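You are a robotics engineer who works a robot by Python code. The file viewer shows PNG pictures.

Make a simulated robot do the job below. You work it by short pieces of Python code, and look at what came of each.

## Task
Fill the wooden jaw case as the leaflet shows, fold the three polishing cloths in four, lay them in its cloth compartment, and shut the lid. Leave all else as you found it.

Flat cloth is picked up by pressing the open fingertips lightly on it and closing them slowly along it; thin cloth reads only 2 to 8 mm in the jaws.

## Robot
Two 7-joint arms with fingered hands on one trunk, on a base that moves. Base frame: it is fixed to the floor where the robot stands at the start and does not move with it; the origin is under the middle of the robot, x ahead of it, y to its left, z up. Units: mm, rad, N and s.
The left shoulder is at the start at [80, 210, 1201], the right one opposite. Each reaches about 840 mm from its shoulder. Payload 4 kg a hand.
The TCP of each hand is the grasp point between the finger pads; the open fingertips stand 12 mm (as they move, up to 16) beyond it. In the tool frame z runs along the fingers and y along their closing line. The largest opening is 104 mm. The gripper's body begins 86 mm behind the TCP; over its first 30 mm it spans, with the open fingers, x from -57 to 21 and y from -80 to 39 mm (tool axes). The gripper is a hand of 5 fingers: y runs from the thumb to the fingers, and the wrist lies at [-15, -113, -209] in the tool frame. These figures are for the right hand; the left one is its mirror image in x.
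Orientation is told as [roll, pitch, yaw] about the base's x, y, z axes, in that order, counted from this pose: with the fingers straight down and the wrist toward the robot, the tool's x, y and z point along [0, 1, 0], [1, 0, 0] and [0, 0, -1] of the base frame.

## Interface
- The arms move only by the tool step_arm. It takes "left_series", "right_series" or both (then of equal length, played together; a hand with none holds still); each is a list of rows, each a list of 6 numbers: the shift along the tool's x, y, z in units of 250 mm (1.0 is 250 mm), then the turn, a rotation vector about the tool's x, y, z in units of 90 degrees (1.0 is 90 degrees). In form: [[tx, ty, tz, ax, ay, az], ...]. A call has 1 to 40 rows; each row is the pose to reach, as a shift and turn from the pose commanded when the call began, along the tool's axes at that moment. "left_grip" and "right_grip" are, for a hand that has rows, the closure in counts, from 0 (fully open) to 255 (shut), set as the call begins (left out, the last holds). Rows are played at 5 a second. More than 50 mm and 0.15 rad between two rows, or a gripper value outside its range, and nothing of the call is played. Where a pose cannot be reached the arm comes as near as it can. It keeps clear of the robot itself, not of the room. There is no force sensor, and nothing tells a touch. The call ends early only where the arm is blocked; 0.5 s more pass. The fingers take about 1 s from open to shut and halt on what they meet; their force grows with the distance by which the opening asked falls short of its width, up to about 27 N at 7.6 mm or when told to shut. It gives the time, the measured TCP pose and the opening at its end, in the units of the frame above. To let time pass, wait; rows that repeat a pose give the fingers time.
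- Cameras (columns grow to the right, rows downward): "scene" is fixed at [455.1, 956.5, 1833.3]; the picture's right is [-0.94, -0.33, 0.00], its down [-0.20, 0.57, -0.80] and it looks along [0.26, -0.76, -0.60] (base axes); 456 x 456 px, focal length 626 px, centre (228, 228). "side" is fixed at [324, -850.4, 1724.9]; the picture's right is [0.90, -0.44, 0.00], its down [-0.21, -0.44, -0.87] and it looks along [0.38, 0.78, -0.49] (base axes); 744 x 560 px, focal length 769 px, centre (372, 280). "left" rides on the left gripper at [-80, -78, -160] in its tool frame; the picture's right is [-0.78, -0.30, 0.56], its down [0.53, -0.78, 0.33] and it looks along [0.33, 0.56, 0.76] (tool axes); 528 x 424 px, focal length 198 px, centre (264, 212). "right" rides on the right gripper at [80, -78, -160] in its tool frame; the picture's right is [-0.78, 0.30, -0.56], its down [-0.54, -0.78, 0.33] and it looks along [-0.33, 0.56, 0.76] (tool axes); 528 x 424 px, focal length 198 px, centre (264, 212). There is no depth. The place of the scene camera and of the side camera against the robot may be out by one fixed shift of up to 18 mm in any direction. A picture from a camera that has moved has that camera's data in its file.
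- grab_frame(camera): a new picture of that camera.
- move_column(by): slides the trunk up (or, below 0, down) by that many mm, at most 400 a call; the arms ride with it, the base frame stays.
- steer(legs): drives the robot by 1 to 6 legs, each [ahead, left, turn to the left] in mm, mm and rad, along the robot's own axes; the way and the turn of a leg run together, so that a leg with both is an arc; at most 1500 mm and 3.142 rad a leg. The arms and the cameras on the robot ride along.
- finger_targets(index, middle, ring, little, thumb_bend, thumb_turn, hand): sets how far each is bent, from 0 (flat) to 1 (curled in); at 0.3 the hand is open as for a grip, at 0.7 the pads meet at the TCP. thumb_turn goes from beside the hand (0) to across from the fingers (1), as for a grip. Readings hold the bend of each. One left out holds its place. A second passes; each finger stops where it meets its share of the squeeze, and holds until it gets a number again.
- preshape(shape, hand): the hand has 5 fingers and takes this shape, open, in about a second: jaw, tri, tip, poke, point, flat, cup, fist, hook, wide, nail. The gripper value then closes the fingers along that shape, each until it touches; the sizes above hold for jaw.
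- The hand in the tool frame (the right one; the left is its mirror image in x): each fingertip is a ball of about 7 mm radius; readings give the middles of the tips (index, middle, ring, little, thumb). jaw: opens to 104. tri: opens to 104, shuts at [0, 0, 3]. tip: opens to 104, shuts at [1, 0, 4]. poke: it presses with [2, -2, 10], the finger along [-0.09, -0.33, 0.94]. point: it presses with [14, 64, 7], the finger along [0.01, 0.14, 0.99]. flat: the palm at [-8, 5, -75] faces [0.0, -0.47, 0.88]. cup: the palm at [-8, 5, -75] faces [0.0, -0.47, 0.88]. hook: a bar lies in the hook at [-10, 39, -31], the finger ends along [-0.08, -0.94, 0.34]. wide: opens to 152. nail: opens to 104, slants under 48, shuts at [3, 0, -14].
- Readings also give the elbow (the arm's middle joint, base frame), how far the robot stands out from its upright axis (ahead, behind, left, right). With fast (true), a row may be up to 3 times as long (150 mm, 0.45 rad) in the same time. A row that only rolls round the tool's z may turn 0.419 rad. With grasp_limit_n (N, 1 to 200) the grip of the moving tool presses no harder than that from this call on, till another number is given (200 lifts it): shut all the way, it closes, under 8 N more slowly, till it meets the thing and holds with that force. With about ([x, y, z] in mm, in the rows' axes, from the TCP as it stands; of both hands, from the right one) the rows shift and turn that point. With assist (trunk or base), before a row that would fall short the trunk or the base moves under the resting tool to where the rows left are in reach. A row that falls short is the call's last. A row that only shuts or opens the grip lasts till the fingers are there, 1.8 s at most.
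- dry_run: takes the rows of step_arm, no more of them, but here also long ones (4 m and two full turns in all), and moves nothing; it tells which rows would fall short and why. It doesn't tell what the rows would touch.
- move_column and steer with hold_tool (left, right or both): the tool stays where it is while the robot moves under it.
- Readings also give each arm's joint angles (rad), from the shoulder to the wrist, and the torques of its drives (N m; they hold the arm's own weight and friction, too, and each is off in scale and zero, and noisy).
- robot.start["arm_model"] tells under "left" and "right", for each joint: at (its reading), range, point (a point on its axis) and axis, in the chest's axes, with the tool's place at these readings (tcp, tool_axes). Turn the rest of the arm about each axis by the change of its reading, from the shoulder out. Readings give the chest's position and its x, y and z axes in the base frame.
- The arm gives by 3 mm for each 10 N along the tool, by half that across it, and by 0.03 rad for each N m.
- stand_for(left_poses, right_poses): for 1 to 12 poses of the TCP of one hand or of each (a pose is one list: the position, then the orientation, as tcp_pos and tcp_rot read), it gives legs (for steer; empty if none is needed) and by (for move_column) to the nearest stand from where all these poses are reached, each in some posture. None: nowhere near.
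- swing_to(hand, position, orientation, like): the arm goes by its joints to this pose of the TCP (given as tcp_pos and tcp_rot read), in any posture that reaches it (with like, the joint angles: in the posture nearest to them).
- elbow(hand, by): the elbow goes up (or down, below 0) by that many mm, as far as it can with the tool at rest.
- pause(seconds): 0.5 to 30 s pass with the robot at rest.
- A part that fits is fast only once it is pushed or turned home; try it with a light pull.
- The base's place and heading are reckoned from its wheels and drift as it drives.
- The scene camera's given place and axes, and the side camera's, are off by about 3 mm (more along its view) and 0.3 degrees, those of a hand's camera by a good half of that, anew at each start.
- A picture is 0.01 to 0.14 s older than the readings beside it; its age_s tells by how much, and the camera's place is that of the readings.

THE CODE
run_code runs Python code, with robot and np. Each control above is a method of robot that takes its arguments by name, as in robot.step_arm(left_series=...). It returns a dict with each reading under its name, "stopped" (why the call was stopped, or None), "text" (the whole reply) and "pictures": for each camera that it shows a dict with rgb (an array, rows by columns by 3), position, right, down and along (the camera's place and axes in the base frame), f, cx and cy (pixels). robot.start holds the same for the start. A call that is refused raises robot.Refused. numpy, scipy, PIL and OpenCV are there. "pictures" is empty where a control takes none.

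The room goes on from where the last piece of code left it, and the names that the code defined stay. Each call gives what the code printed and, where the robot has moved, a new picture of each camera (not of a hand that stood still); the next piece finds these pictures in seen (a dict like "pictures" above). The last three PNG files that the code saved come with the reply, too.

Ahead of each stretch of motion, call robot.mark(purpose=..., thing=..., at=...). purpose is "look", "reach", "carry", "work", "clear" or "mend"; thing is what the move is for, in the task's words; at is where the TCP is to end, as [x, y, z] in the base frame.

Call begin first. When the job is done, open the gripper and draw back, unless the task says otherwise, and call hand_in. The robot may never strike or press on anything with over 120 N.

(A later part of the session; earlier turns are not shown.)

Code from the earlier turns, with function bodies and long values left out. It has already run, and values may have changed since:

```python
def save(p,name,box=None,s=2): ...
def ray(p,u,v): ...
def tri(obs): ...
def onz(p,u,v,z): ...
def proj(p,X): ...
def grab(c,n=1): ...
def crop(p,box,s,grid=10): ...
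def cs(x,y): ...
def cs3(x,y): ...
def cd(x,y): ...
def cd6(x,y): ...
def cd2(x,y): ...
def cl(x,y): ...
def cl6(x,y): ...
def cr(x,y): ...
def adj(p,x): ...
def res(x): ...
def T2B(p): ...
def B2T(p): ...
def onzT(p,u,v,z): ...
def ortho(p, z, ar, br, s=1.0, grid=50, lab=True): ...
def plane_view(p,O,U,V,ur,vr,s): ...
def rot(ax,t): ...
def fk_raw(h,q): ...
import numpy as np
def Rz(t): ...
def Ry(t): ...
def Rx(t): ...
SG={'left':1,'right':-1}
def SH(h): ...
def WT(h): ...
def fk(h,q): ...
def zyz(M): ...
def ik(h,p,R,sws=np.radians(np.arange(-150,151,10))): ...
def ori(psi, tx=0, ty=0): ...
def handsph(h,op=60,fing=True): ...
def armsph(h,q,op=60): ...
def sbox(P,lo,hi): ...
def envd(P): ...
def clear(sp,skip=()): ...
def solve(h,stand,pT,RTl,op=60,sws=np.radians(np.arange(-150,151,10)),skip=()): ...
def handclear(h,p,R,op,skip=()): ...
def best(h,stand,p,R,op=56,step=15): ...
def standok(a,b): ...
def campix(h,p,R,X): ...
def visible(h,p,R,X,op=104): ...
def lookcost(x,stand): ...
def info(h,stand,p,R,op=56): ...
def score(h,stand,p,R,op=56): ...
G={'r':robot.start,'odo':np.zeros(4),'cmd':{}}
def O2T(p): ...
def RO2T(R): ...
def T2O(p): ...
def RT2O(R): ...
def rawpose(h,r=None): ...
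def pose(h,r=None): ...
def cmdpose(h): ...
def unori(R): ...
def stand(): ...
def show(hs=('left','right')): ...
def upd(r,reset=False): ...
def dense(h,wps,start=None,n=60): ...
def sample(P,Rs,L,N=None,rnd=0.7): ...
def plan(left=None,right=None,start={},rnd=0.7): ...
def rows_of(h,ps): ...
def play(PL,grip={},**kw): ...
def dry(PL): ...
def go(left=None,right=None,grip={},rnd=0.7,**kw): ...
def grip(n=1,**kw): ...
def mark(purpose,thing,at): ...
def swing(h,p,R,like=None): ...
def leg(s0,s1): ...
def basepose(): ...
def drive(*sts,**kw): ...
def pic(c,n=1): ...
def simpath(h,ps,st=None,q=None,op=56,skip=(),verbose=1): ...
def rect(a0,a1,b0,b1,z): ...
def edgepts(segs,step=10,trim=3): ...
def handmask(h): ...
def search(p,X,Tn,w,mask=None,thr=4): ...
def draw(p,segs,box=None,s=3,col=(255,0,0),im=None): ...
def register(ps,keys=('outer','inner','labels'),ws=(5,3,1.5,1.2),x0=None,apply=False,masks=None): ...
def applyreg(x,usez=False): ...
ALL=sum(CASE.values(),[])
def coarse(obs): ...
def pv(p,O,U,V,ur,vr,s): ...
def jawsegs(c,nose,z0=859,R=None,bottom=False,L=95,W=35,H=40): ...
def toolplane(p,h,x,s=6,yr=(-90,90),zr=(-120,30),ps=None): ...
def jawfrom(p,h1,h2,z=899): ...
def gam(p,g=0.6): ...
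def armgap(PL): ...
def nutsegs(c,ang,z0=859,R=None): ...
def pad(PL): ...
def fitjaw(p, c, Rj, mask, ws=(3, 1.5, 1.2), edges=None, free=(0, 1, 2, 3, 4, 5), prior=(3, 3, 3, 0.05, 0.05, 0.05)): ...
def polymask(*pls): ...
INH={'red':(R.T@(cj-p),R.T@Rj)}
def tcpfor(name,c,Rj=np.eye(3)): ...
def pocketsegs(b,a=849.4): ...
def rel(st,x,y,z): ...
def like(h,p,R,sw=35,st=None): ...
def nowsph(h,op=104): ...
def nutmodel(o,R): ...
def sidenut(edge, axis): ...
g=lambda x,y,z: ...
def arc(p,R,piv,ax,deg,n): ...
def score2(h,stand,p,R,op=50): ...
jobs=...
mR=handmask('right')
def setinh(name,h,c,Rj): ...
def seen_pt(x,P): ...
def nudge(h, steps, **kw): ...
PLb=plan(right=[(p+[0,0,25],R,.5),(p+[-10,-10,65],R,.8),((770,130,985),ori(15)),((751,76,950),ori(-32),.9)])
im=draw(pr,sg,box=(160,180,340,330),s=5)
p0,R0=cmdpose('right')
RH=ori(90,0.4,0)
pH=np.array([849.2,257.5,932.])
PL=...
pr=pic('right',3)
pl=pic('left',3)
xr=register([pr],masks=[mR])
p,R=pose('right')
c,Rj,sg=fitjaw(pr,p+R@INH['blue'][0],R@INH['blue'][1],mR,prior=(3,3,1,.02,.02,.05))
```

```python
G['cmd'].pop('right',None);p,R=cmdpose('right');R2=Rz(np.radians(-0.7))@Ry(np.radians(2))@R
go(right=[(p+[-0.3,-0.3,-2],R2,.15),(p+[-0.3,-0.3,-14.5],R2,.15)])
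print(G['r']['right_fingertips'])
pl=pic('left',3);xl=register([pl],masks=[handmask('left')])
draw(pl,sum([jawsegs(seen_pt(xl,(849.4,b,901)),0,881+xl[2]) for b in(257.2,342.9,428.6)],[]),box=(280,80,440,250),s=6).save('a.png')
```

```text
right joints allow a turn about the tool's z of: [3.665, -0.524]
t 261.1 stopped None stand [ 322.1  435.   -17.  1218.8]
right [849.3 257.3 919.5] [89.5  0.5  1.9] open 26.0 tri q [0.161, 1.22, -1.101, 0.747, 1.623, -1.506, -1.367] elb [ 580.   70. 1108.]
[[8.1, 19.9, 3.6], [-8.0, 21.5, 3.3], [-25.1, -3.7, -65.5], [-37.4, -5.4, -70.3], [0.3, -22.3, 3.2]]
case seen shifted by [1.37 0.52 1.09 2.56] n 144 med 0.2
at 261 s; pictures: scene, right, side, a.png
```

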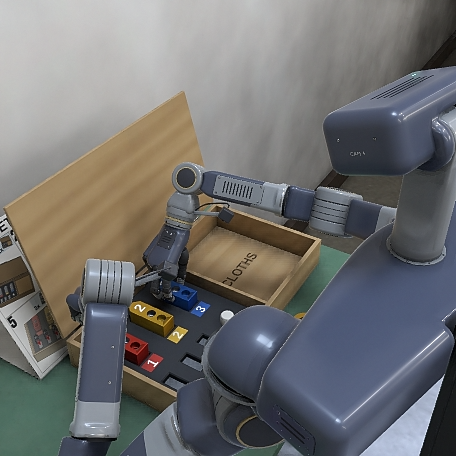

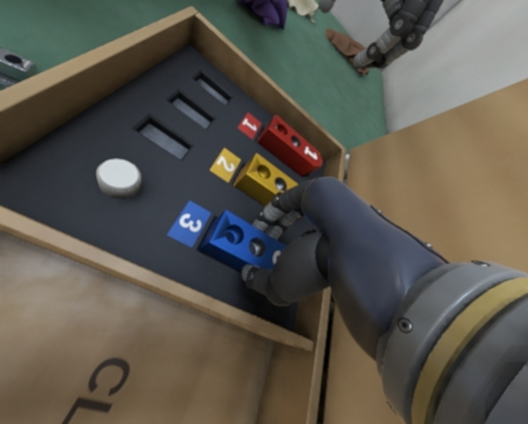

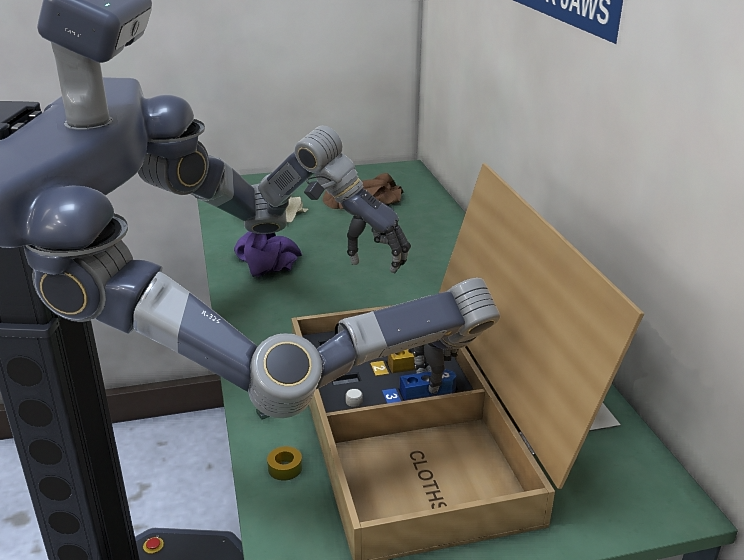

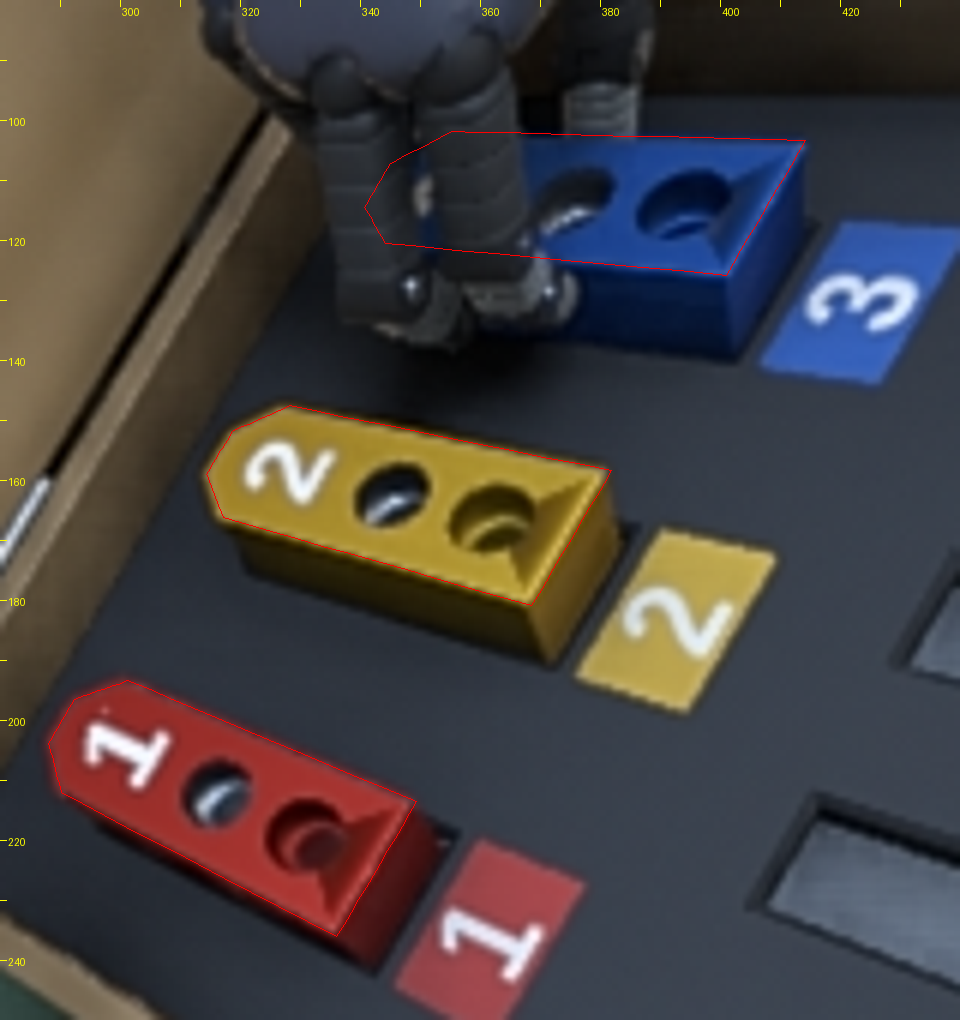

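```python
p,R=cmdpose('right')
PLr=plan(right=[(p+[0,0,25],R,.5),(p+[-10,-10,62],R,.8),((680,60,985),ori(35)),((560,-50,965),ori(0)),((542,-61,925),ori(-4),.8)])
q=simpath('right',PLr['right'],op=50)
P2=plan(right=[((542,-61,878),ori(-4),.4),((542,-61,965),ori(-4),.6),((640,140,975),ori(45)),((716.2,326.8,965),ori(90)),((716.2,326.8,902),ori(90),.4)],start={'right':PLr['right'][-1]})
simpath('right',P2['right'],q=q,op=20,verbose=2)
dry({'right':PLr['right']+P2['right'][:4]})
for psi,tx,ty in[(-4,0,0),(-4,10,0),(-4,-10,0),(-4,0,10),(-4,0,-10)]:
    print(psi,tx,ty,[(round(s[0],2),round(s[1]),round(s[4])) for s in solve('right',stand(),np.array([542,-61,878.]),ori(psi,tx,ty),30,np.radians([20,35,50,65,80])) if s[2][1]>0 and s[2][5]<0])
```

```text
right rows 17 clear (16.5, 'case', 6, 0) margin (-0.01, 1, 15) end sw 33 [ 1.87  0.61 -1.16  1.94  1.02 -1.56 -0.54]
0 [542. -61. 920.] [-4.  0.  0.] 30 [ 1.85  0.56 -1.13  1.94  0.98 -1.58 -0.57] (49.5, 'table', 3)
1 [542. -61. 904.] [-4.  0.  0.] 24 [ 1.82  0.46 -1.06  1.92  0.9  -1.61 -0.66] (34.2, 'table', 3)
2 [542. -61. 888.] [-4.  0.  0.] 21 [ 1.83  0.39 -1.05  1.9   0.86 -1.6  -0.72] (17.5, 'table', 3)
3 [542. -61. 891.] [-4.  0.  0.] 18 [ 1.75  0.36 -0.94  1.9   0.83 -1.64 -0.74] (20.8, 'table', 3)
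4 [542. -61. 915.] [-4.  0.  0.] 18 [ 1.66  0.41 -0.84  1.93  0.85 -1.71 -0.69] (45.3, 'table', 3)
5 [542. -61. 941.] [-4.  0.  0.] 21 [ 1.64  0.49 -0.83  1.96  0.92 -1.74 -0.6 ] (66.9, 'case', 5)
6 [545. -55. 961.] [-2.  0.  0.] 24 [ 1.63  0.57 -0.84  1.98  0.99 -1.77 -0.53] (76.1, 'case', 5)
7 [558. -29. 967.] [4. 0. 0.] 24 [ 1.58  0.57 -0.85  2.01  1.02 -1.8  -0.54] (67.5, 'case', 4)
8 [573.   2. 968.] [11.  0.  0.] 24 [ 1.51  0.56 -0.86  2.04  1.05 -1.82 -0.56] (57.6, 'case', 4)
9 [588.  33. 970.] [19.  0.  0.] 27 [ 1.47  0.59 -0.94  2.06  1.1  -1.8  -0.55] (46.6, 'case', 3)
10 [603.  63. 971.] [26.  0.  0.] 30 [ 1.41  0.63 -1.    2.06  1.15 -1.77 -0.54] (38.1, 'case', 3)
11 [618.  94. 973.] [34.  0.  0.] 33 [ 1.33  0.68 -1.04  2.06  1.19 -1.74 -0.53] (33.8, 'case', 3)
12 [632. 125. 974.] [41.  0.  0.] 36 [ 1.22  0.72 -1.08  2.03  1.23 -1.7  -0.53] (34.2, 'case', 3)
13 [646. 155. 974.] [49.  0.  0.] 39 [ 1.11  0.77 -1.11  2.    1.27 -1.66 -0.55] (34.1, 'case', 0)
14 [659. 186. 973.] [56.  0.  0.] 42 [ 1.    0.82 -1.13  1.96  1.31 -1.62 -0.57] (32.9, 'case', 0)
15 [672. 218. 971.] [64.  0.  0.] 45 [ 0.88  0.87 -1.16  1.9   1.35 -1.58 -0.6 ] (32.7, 'case', 6)
16 [684. 249. 969.] [71.  0.  0.] 48 [ 0.75  0.93 -1.17  1.82  1.4  -1.54 -0.65] (36.5, 'case', 6)
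17 [697. 280. 968.] [79.  0.  0.] 51 [ 0.62  0.99 -1.18  1.74  1.45 -1.5  -0.72] (43.1, 'case', 0)
18 [709. 310. 966.] [86.  0.  0.] 54 [ 0.49  1.04 -1.2   1.63  1.51 -1.48 -0.8 ] (49.8, 'case', 0)
19 [716. 326. 957.] [90.  0.  0.] 54 [ 0.42  1.04 -1.19  1.57  1.51 -1.48 -0.86] (49.8, 'case', 0)
20 [716. 327. 940.] [90.  0.  0.] 54 [ 0.43  1.01 -1.22  1.55  1.49 -1.45 -0.89] (35.8, 'case', 3)
21 [716. 327. 923.] [90.  0.  0.] 54 [ 0.44  0.98 -1.25  1.54  1.47 -1.42 -0.92] (18.8, 'case', 3)
22 [716. 327. 907.] [90.  0.  0.] 54 [ 0.45  0.96 -1.27  1.52  1.45 -1.4  -0.95] (3.5, 'case', 3)
23 [716. 327. 902.] [90.  0.  0.] 54 [ 0.45  0.95 -1.28  1.52  1.45 -1.39 -0.96] (-2.0, 'case', 3)
right rows 24 clear (-2.0, 'case', 3, 23) margin (0.01, 1, 0) end sw 54 [ 0.45  0.95 -1.28  1.52  1.45 -1.39 -0.96]
['every row is in reach']
-4 0 0 [(np.float64(0.02), 20, 95)]
-4 10 0 [(np.float64(0.29), 20, 111), (np.float64(0.09), 35, 146), (np.float64(0.02), 50, 179), (np.float64(0.01), 65, 207), (np.float64(0.03), 80, 229)]
-4 -10 0 []
-4 0 10 [(np.float64(0.17), 20, 109)]
-4 0 -10 []
at 261 s; pictures: scene, side
```

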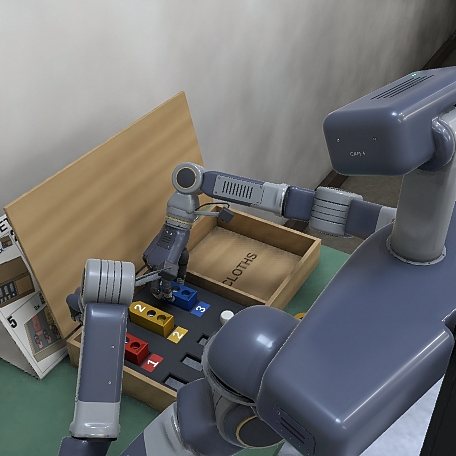

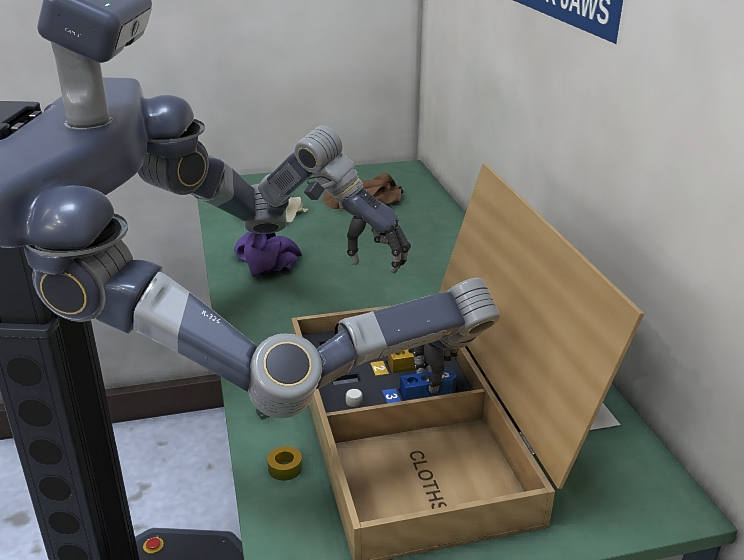

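```python
st=stand()
for nm,h,p,R in jobs[6:]:
    print(nm,[round(score2(h,(*rel(st,x,y,0)[:2],st[2],st[3]+dz),p,R)) for x,y,dz in((0,0,0),(-50,0,0),(-80,0,0),(-110,0,0),(-80,-20,0),(-80,20,0))])
```

```text
C [4, 51, 75, 84, 73, 77]
CH [27, 46, 64, 72, 65, 63]
CP [86, 83, 82, 80, 85, 78]
A [30, 80, 93, 106, 87, 99]
AH [30, 65, 78, 87, 72, 81]
AP [98, 109, 109, 110, 106, 112]
B [71, 95, 98, 102, 102, 93]
BP [89, 100, 101, 101, 97, 104]
ring [18, 58, 79, 98, 86, 75]
ring70 [54, 76, 77, 77, 82, 72]
ring20 [-99, 37, 60, 84, 69, 56]
ringP [107, 116, 117, 119, 119, 116]
at 261 s; pictures: none, as the robot has not moved
```

```python
p,R=cmdpose('right');mark('clear','blue jaw',p+[-10,-10,65])
grip(right=128,n=2)
go(right=[(p+[0,0,25],R,.5),(p+[-10,-15,68],ori(80),.8)])
mark('reach','T-nut',(542,-61,880))
upd(robot.steer(legs=[[-85,0,0]]),True);show()
pl=pic('left',2);pr=pic('right',2)
x=register([pl,pr],masks=[handmask('left'),mR],ws=(8,5,3,1.5,1.2),apply=True);show()
pl=pic('left',2)
draw(pl,ALL+nutsegs((810.5,547.5),88),s=2).save('a.png')
```

```text
right joints allow a turn about the tool's z of: [3.665, -0.524]
t 262.8 stopped None stand [ 323.5  434.5  -17.  1218.5]
right [849.  257.2 915.2] [89.4  0.7  2.1] open 52.4 tri q [0.161, 1.216, -1.103, 0.747, 1.62, -1.504, -1.368] elb [ 576.   77. 1108.]
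right joints allow a turn about the tool's z of: [3.665, -0.873]
t 264.3 stopped None stand [ 323.6  434.5  -17.  1220.9]
right [837.2 243.1 985.5] [79.7  0.1  0.1] open 52.4 tri q [0.321, 1.258, -1.084, 1.037, 1.613, -1.492, -1.068] elb [ 555.   31. 1119.]
t 266.0 stopped None stand [ 243.7  459.2  -17.  1220.2]
left [ 734.3  521.3 1029.2] [-31.1  -0.2   0.1] open 64.0 tri q [0.97, 0.953, -1.035, 2.089, 0.845, -1.695, 0.41] elb [ 550.  797. 1037.]
right [757.  268.4 985.3] [79.7  0.1  0.1] open 52.4 tri q [0.321, 1.258, -1.084, 1.037, 1.613, -1.494, -1.07] elb [ 475.   58. 1119.]
case seen shifted by [-0.5   0.18  2.31 -1.9 ] n 316 med 0.31
odo [36.659 31.383  0.    -0.024]
t 266.0 stopped None stand [ 243.7  458.   -16.9 1220.2]
left [ 734.2  521.  1029.2] [-31.   -0.2   0.1] open 64.0 tri q [0.97, 0.953, -1.035, 2.089, 0.845, -1.695, 0.41] elb [ 550.  797. 1037.]
right [757.4 268.1 985.3] [79.8  0.1  0.1] open 52.4 tri q [0.321, 1.258, -1.084, 1.037, 1.613, -1.494, -1.07] elb [ 476.   57. 1119.]
at 266 s; pictures: scene, right, left, side, a.png
```

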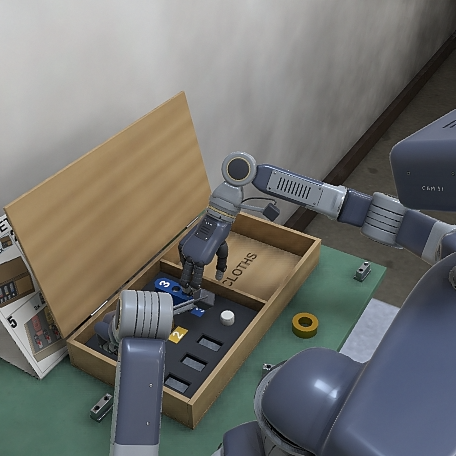

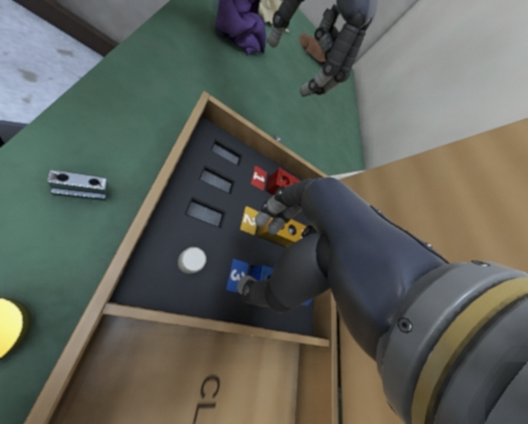

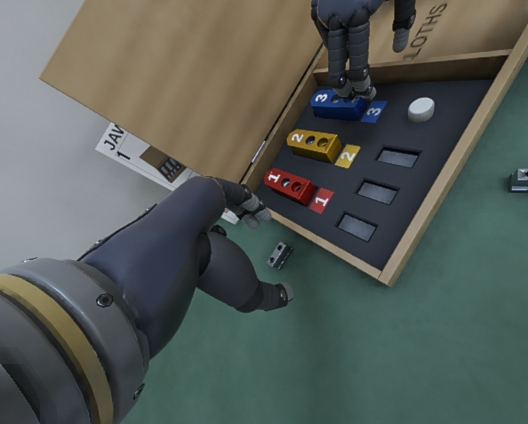

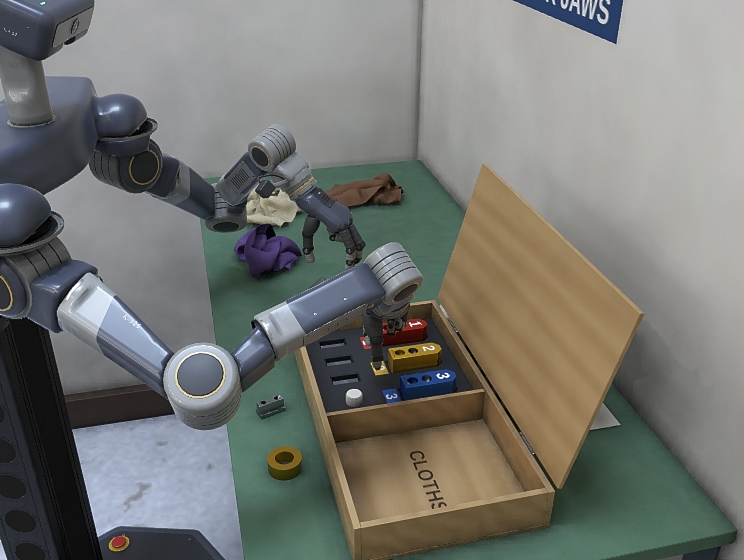

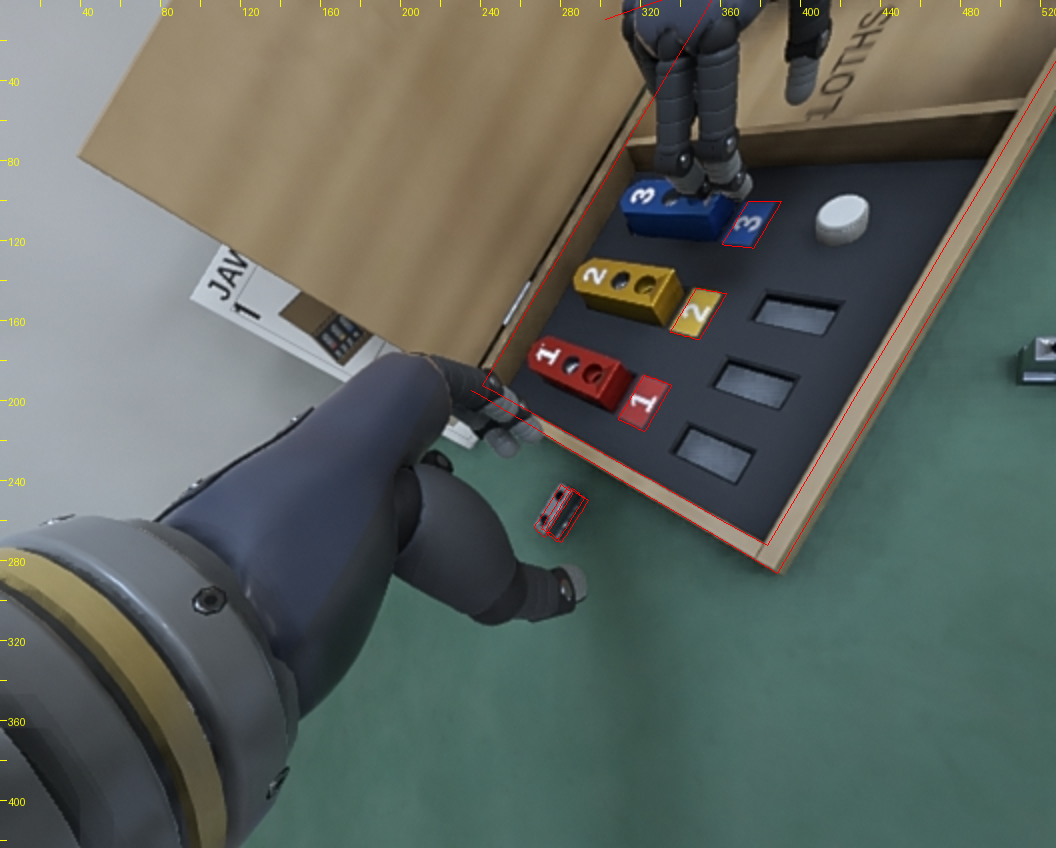

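```python
PL=plan(left=[((790,548,1000),ori(-12)),((810.5,547.5,960),ori(-2)),((810.5,547.5,915),ori(-2),.8)],right=[((660,70,985),ori(35)),((555,-50,965),ori(0)),((542,-61,915),ori(-4),.8)])
simpath('left',PL['left'],op=44);simpath('right',PL['right'],op=44)
play(PL,{'left':145,'right':145});show()
pl=pic('left',3);pr=pic('right',3)
mLh=handmask('left')
xl=register([pl],masks=[mLh]);xr=register([pr],masks=[mR],keys=('outer','inner','labels','table'))
draw(pl,nutmodel((810.5,547.5,859),Rz(np.radians(88))),box=(240,210,340,300),s=9).save('a.png')
draw(pr,nutmodel((542,-61,859),Rz(np.radians(86))),box=(188,210,288,300),s=9).save('b.png')
```

```text
left rows 14 clear (37.7, 'case', 1, 13) margin (0.32, 6, 0) end sw 45 [ 0.99  0.78 -1.29  1.82  0.35 -1.47  0.76]
right rows 14 clear (36.2, 'case', 3, 8) margin (0.21, 1, 13) end sw 57 [ 1.66  0.96 -1.4   1.73  1.16 -1.18 -0.29]
left joints allow a turn about the tool's z of: [3.491, -0.873] | right joints allow a turn about the tool's z of: [1.745, -2.793]
t 269.8 stopped None stand [ 241.5  457.2  -16.9 1219.8]
left [810.2 546.8 914.7] [-1.9  0.1 -0. ] open 44.7 tri q [0.965, 0.749, -1.244, 1.808, 0.326, -1.489, 0.721] elb [521. 775. 994.]
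right [540.5 -63.4 917.4] [-3.9 -0.1  0. ] open 44.3 tri q [1.588, 0.785, -1.19, 1.726, 1.031, -1.347, -0.387] elb [ 175.   42. 1002.]
case seen shifted by [0.06 0.21 3.13 5.1 ] n 81 med 0.18
case seen shifted by [-2.34  2.57  3.93  0.86] n 181 med 0.07
at 270 s; pictures: scene, right, left, side, a.png, b.png
```

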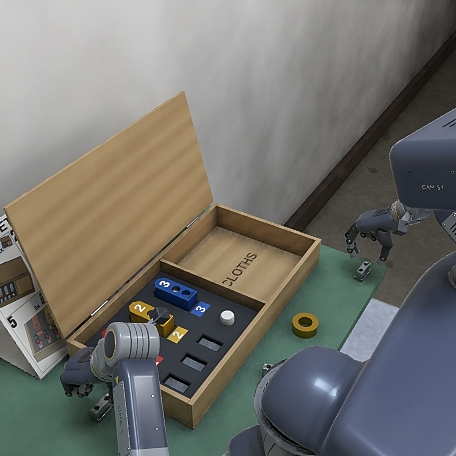

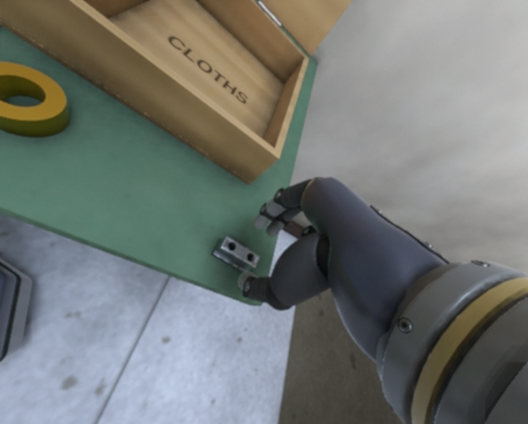

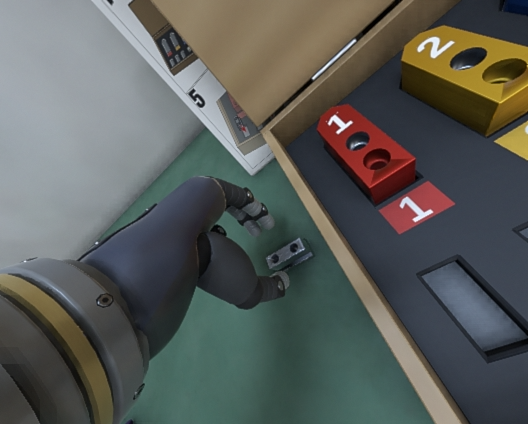

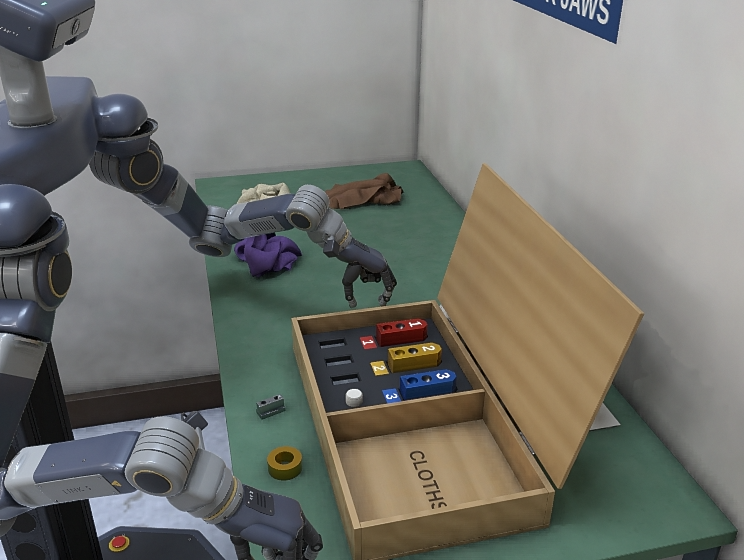

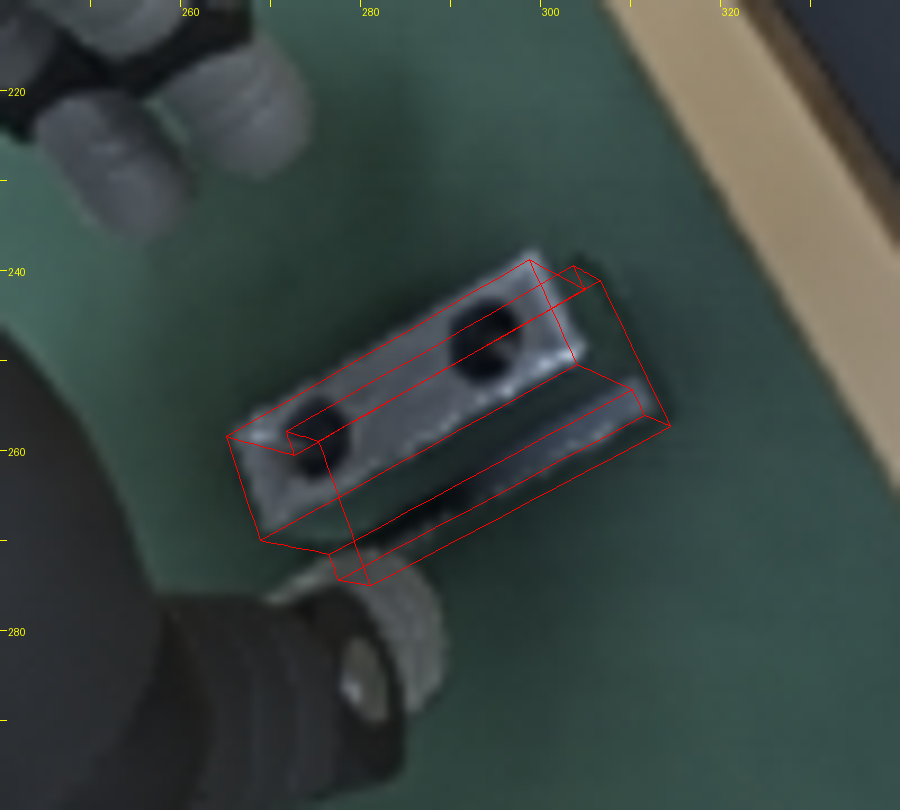

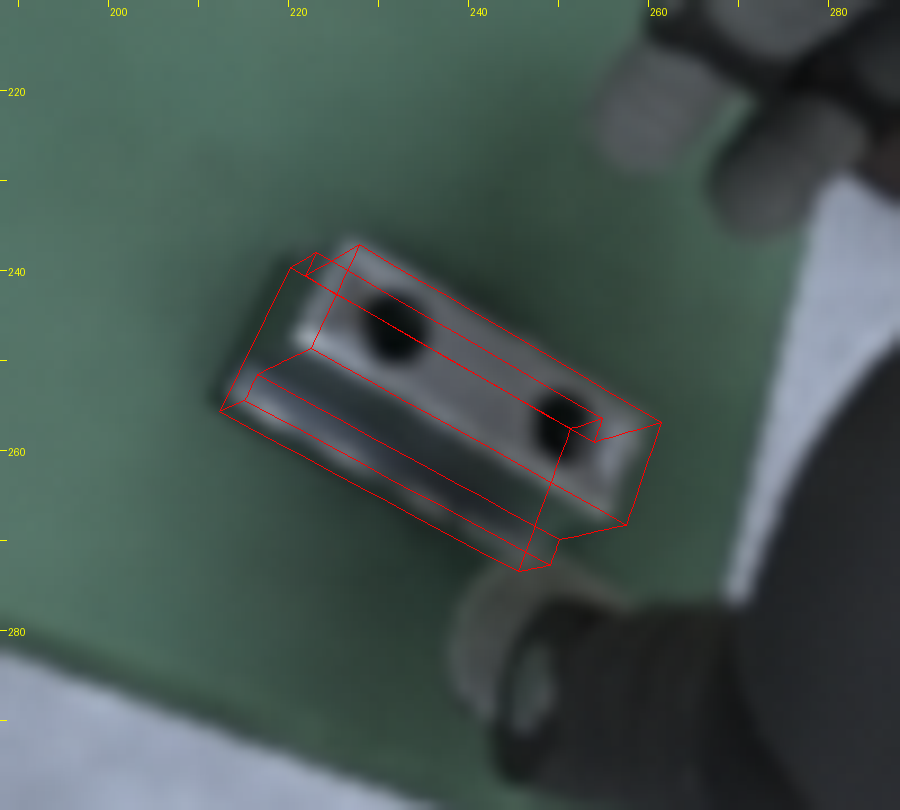

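```python
def holes(p,guess,r=5):
    out=[];g=p['rgb'].astype(float).mean(-1)
    for u,v in guess:
        for it in range(3):
            Y,X=np.mgrid[int(v)-8:int(v)+9,int(u)-8:int(u)+9];m=((X+.5-u)**2+(Y+.5-v)**2)<r*r
            a=g[Y,X];thr=(np.percentile(a[m],10)+np.percentile(a[m],95))/2;w=np.clip((thr-a)/5+.5,0,1)*m
            u,v=((X+.5)*w).sum()/w.sum(),((Y+.5)*w).sum()/w.sum()
        out.append((u,v))
    return out
def nutfrom(p,guess,z,r=5.5):
    hh=holes(p,guess,r);a,b=[onzT(p,*u,z) for u in hh];d=a-b
    print(np.round(hh,1),'centre',((a+b)/2).round(1),'ang',np.degrees(np.arctan2(d[1],d[0])).round(1),'sep',np.linalg.norm(d).round(2));return (a+b)/2,np.degrees(np.arctan2(d[1],d[0]))
for z in(884,886,888):
    nutfrom(pl,[(275,258.5),(294,247.7)],z);nutfrom(pr,[(232,246.3),(250.7,257.3)],z)
```

```text
[[275.4 258.7]
 [293.8 247.9]] centre [811.3 546.  884. ] ang 88.6 sep 24.81
[[231.9 246.4]
 [250.3 257.3]] centre [542.2 -58.6 884. ] ang 85.3 sep 24.58
[[275.4 258.7]
 [293.8 247.9]] centre [810.4 545.2 886. ] ang 88.4 sep 24.51
[[231.9 246.4]
 [250.3 257.3]] centre [541.5 -57.6 886. ] ang 85.3 sep 24.38
[[275.4 258.7]
 [293.8 247.9]] centre [809.6 544.4 888. ] ang 88.6 sep 24.11
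[[231.9 246.4]
 [250.3 257.3]] centre [540.7 -56.9 888. ] ang 85.5 sep 24.08
at 270 s; pictures: none, as the robot has not moved
```

```python
G['cmd']={}
go(left=[((810.4,545.2,900),ori(-1.5),.5),((810.4,545.2,881),ori(-1.5),.3)],right=[((541.5,-57.6,900),ori(-4.7),.5),((541.5,-57.6,881),ori(-4.7),.3)])
grip(left=255,right=255,n=6,grasp_limit_n=12)
for h in SG:print(G['r'][h+'_fingertips'])
pl=pic('left',3);pr=pic('right',3)
draw(pl,nutmodel((810.4,545.2,861),Rz(np.radians(88.5))),box=(220,200,320,290),s=9).save('a.png')
draw(pr,nutmodel((541.5,-57.6,861),Rz(np.radians(85.3))),box=(208,200,308,290),s=9).save('b.png')
```

```text
left joints allow a turn about the tool's z of: [3.491, -1.047] | right joints allow a turn about the tool's z of: [1.92, -2.793]
t 270.9 stopped None stand [ 241.5  457.3  -16.9 1219.8]
left [811.  545.5 879.5] [-1.9  0.1  0.1] open 44.7 tri q [1.0, 0.668, -1.302, 1.765, 0.253, -1.398, 0.709] elb [503. 770. 982.]
right [543.2 -56.7 878.2] [-4.8  0.1  0.2] open 44.3 tri q [1.618, 0.691, -1.25, 1.698, 0.951, -1.281, -0.428] elb [174.  62. 987.]
left joints allow a turn about the tool's z of: [3.491, -1.047] | right joints allow a turn about the tool's z of: [1.92, -2.793]
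t 274.1 stopped None stand [ 241.3  457.5  -16.9 1219.8]
left [810.9 545.4 880. ] [-1.9 -0.1  0. ] open 12.3 tri q [1.0, 0.668, -1.3, 1.765, 0.255, -1.398, 0.709] elb [503. 770. 982.]
right [542.6 -56.5 879.6] [-4.8  0.1  0.1] open 9.9 tri q [1.618, 0.691, -1.248, 1.7, 0.951, -1.283, -0.426] elb [174.  62. 987.]
[[-8.1, 11.5, 3.2], [9.6, 12.5, 4.8], [25.5, -6.2, -65.3], [37.1, -6.4, -70.2], [-0.6, -13.4, 2.0]]
[[7.5, 8.8, 4.2], [-9.9, 10.1, 3.8], [-24.7, -4.6, -65.6], [-36.7, -5.4, -69.7], [0.1, -15.7, 2.7]]
at 274 s; pictures: scene, right, left, side, a.png, b.png
```

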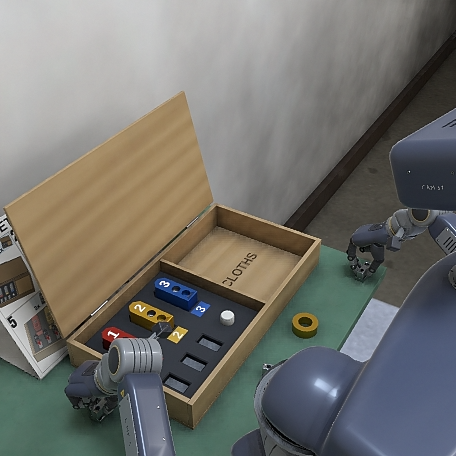

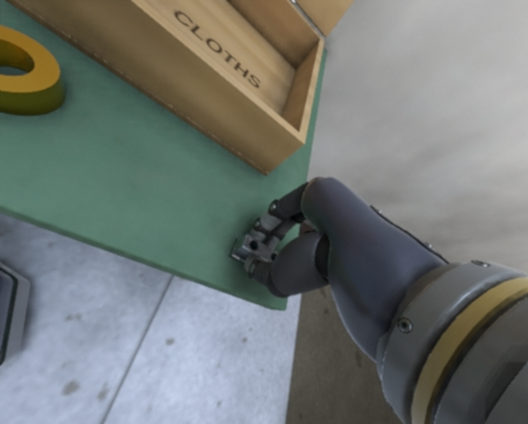

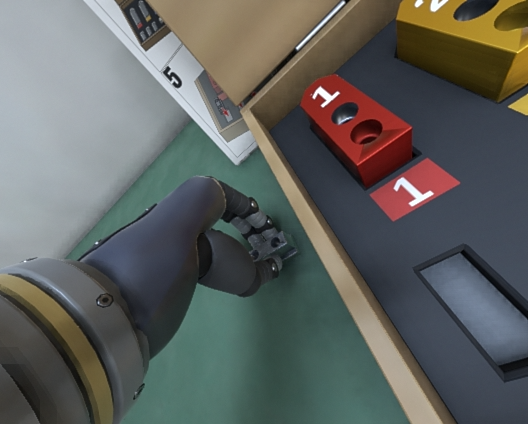

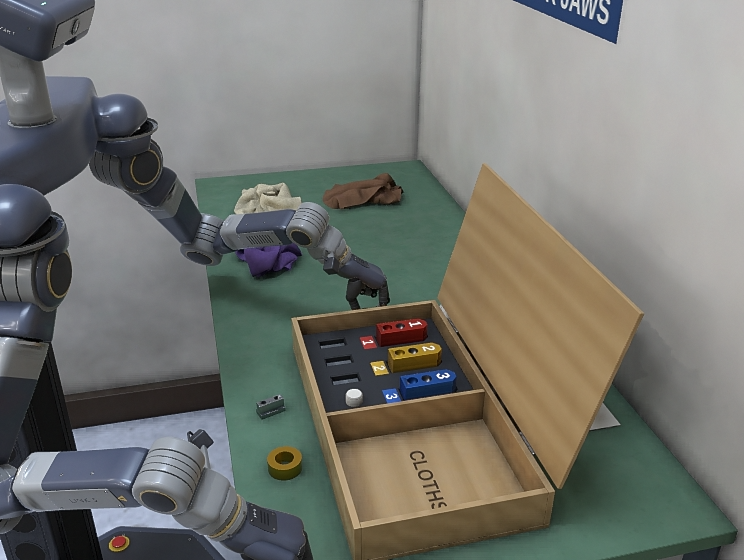

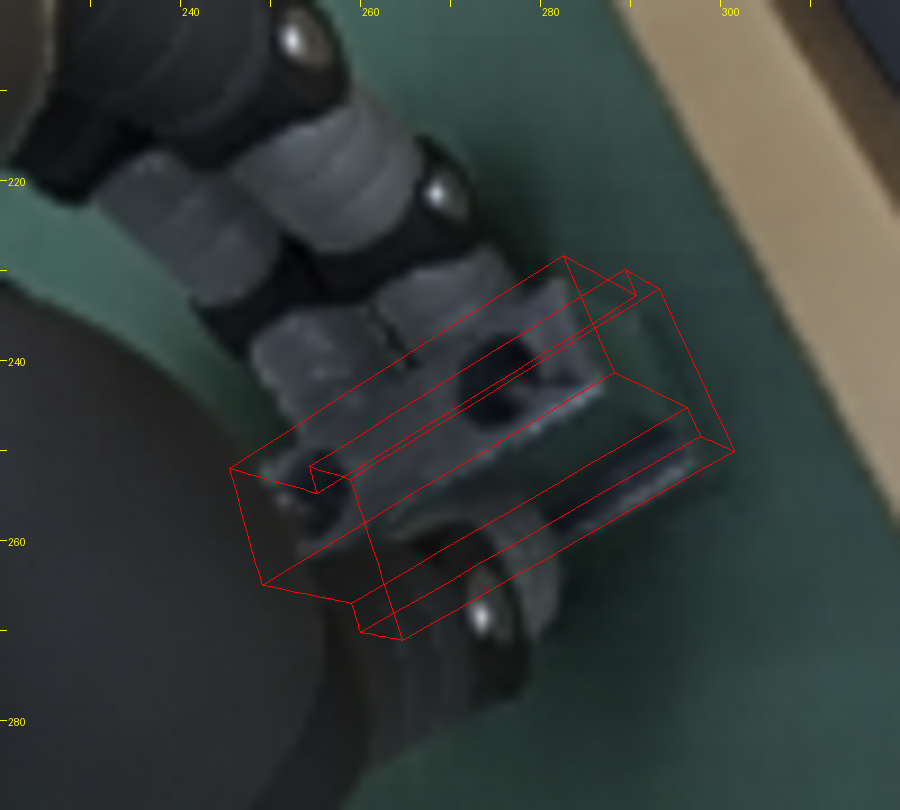

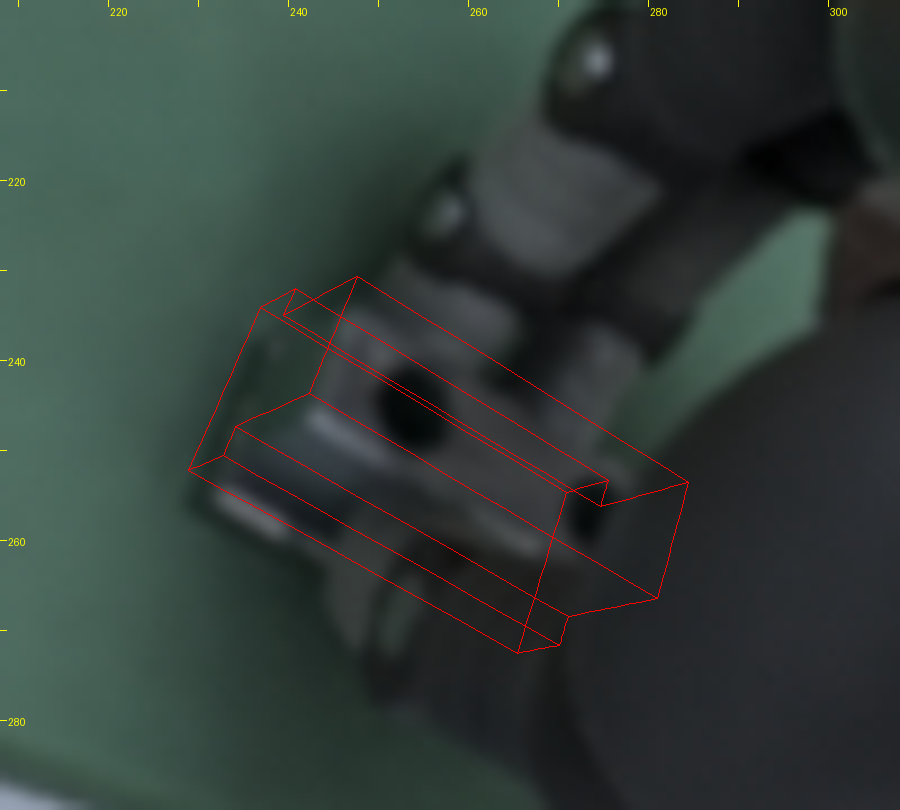

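```python
cB,aB=nutfrom(pl,[(254.5,254.7),(275,242.2)],886);cC,aC=nutfrom(pr,[(254,245.3),(274,257.3)],886)
setinh('nB','left',cB-[0,0,25],Rz(np.radians(88.5-180)));setinh('nC','right',cC-[0,0,25],Rz(np.radians(85.3-180)))
pH,RH=tcpfor('nC',(716.2,326.8,902));print(pH,unori(RH))
mark('carry','T-nut',pH-[0,0,18])
p0,R0=cmdpose('right')
PL=plan(right=[(p0+[0,0,16],R0,.25),(p0+[8,15,80],R0,.55),((640,150,975),ori(45),.75),(pH+[-3,-8,42],Rz(-.05)@RH,.75),(pH,RH,.4)])
simpath('right',PL['right'],op=12);print(min(armgap(PL)))
play(PL);show(['right']);print(G['r']['right_fingertips'])
pr=pic('right',3);xr=register([pr],masks=[mR])
p,R=pose('right');cn=p+R@INH['nC'][0]
def npsegs(b,x=np.zeros(4)):return [(seen_pt(x,a),seen_pt(x,c)) for a,c in rect(716.2-26.5,716.2+26.5,b-14,b+14,893)]
im=draw(pr,nutmodel(cn,R@INH['nC'][1]),box=(190,190,310,300),s=8);draw(pr,npsegs(326.8,xr),box=(190,190,310,300),s=8,col=(0,255,0),im=im).save('a.png')
```

```text
[[254.6 255.4]
 [275.  242.3]] centre [809.2 546.8 886. ] ang 89.3 sep 24.8
[[254.  245.7]
 [275.  257.7]] centre [538.9 -58.4 886. ] ang 86.4 sep 25.45
inh [ 1.3 -1.7 19. ]
inh [-2.2 -3.5 18.6]
[714.003 330.326 920.6  ] [89.91   0.057  0.057]
right rows 24 clear (14.6, 'table', 3, 0) margin (0.24, 1, 0) end sw 42 [ 0.19  0.98 -0.91  1.15  1.34 -1.56 -1.14]
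75
right joints allow a turn about the tool's z of: [4.014, -1.745]
t 279.4 stopped None stand [ 244.6  457.7  -16.9 1220.6]
right [714.3 330.9 917.5] [89.8  0.2  0.1] open 7.4 tri q [0.279, 1.108, -1.182, 1.161, 1.564, -1.414, -1.122] elb [ 468.   73. 1082.]
[[8.5, 9.1, 3.7], [-8.3, 9.5, 4.1], [-24.7, -4.4, -66.4], [-37.6, -5.6, -71.0], [0.4, -15.1, 3.1]]
case seen shifted by [ 1.69 -0.42  2.28  3.76] n 101 med 0.16
at 279 s; pictures: scene, right, side, a.png
```

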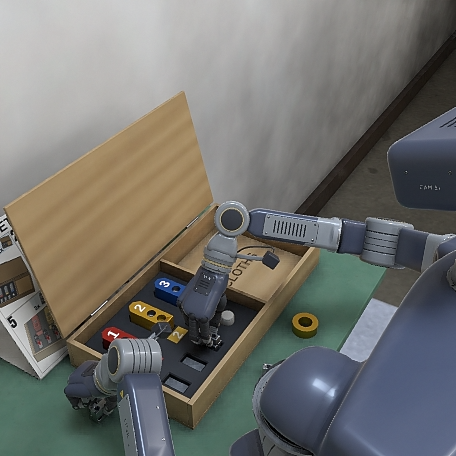

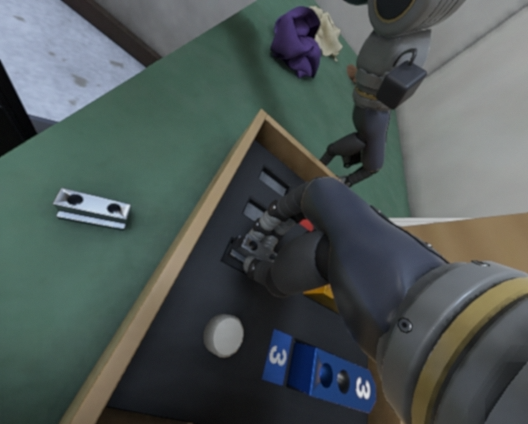

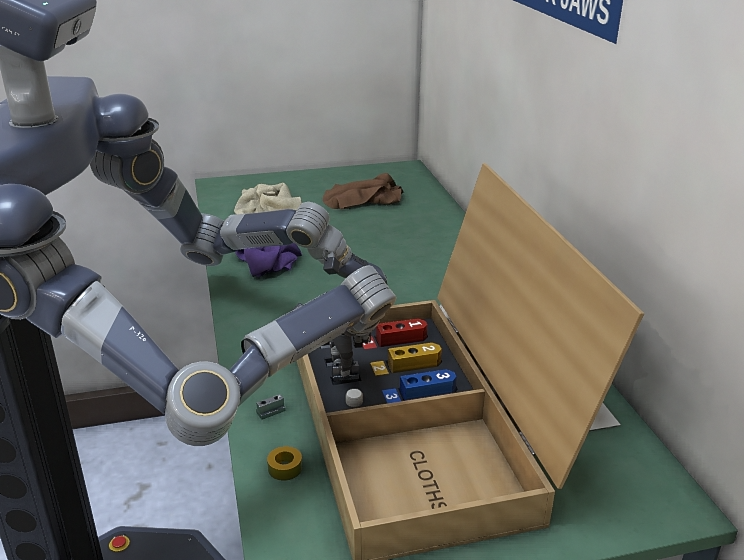

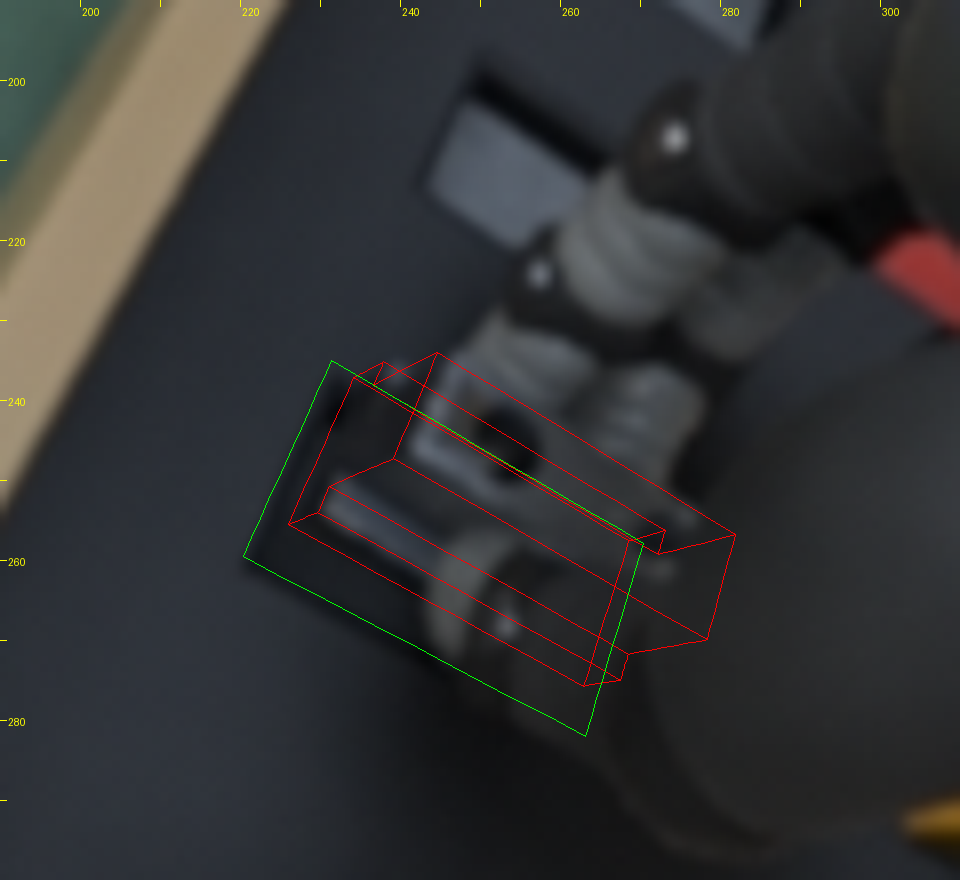

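```python
zt=cn[2]+25
print(cn,onzT(pr,*holes(pr,[(253,245.7)],5.5)[0],zt),onzT(pr,246.5,234.5,zt),onzT(pr,241,246,zt),onzT(pr,230,253.5,zt-17))
print(seen_pt(xr,(716.2,326.8,881)))
g=gam(pr,0.5);crop(g,(205,205,295,295),10,10).save('a.png')
ortho(gam(pic('side',3),.6),893,(660,780),(280,470),5,10).save('b.png')
```

```text
[716.465 327.284 898.911] [705.9 329.1 923.9] [695.3 335.  923.9] [694.6 322.3 923.9] [693.6 317.7 906.9]
[717.489 326.1   883.283]
at 279 s; pictures: a.png, b.png
```

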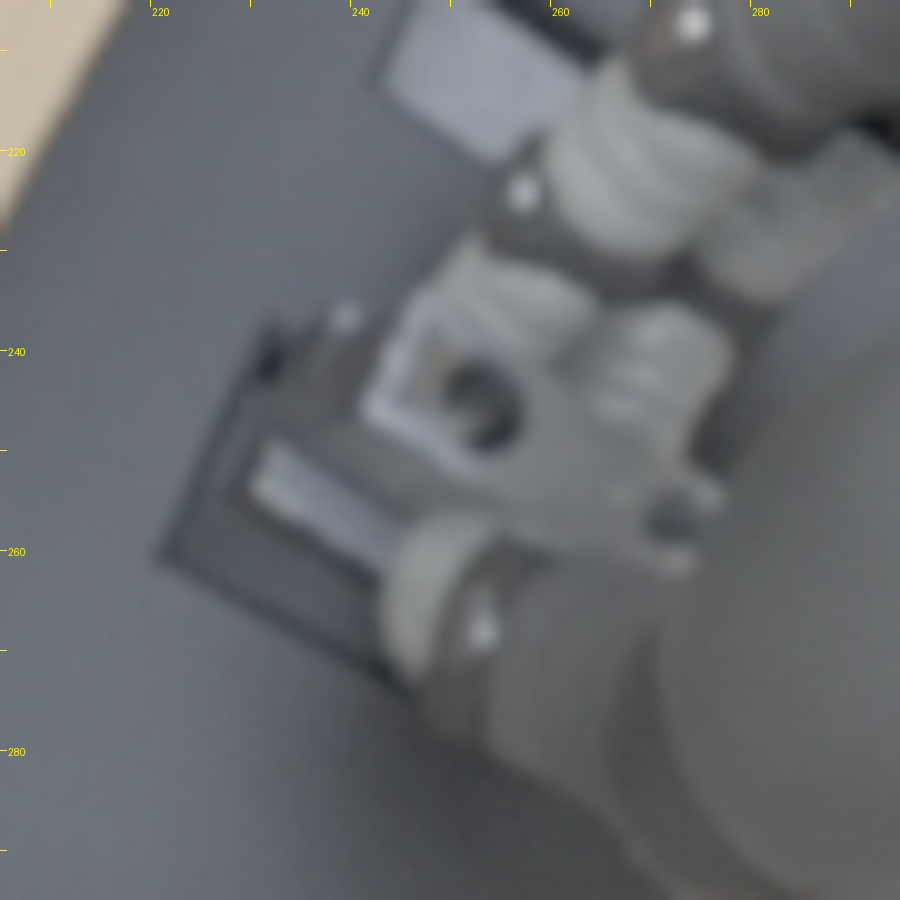

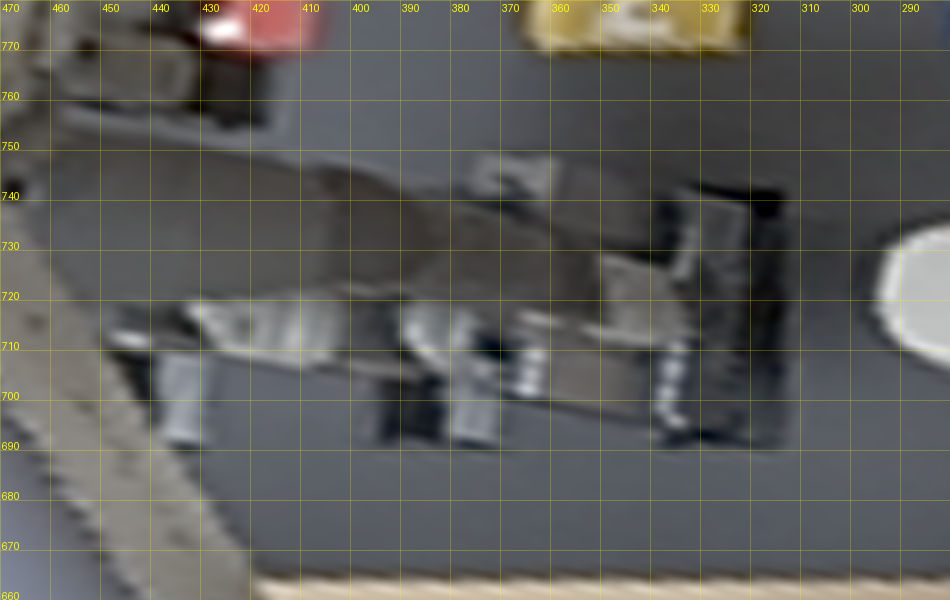

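```python
nudge('right',[((-0.4,-2.0,-1.5),0,.1),((-0.4,-2.0,-13),0,.15)])
print(G['r']['right_fingertips'])
pr=pic('right',3);xr=register([pr],masks=[mR])
g=gam(pr,0.5);draw(g,nutmodel(seen_pt(xr,(716.2,326.8,884)),np.eye(3)),box=(205,205,295,295),s=10).save('a.png')
```

```text
right joints allow a turn about the tool's z of: [2.618, -1.745]
t 280.7 stopped None stand [ 244.2  457.6  -16.9 1220.7]
right [714.5 328.5 908.3] [89.8  0.2 -0.1] open 7.9 tri q [0.283, 1.087, -1.187, 1.148, 1.552, -1.403, -1.145] elb [ 465.   79. 1073.]
[[8.5, 9.1, 3.7], [-8.8, 7.5, 1.9], [-24.7, -4.4, -66.4], [-37.6, -5.6, -71.0], [0.3, -14.5, 3.2]]
case seen shifted by [ 1.19 -0.1   1.12  2.4 ] n 108 med 0.19
at 281 s; pictures: scene, right, side, a.png
```

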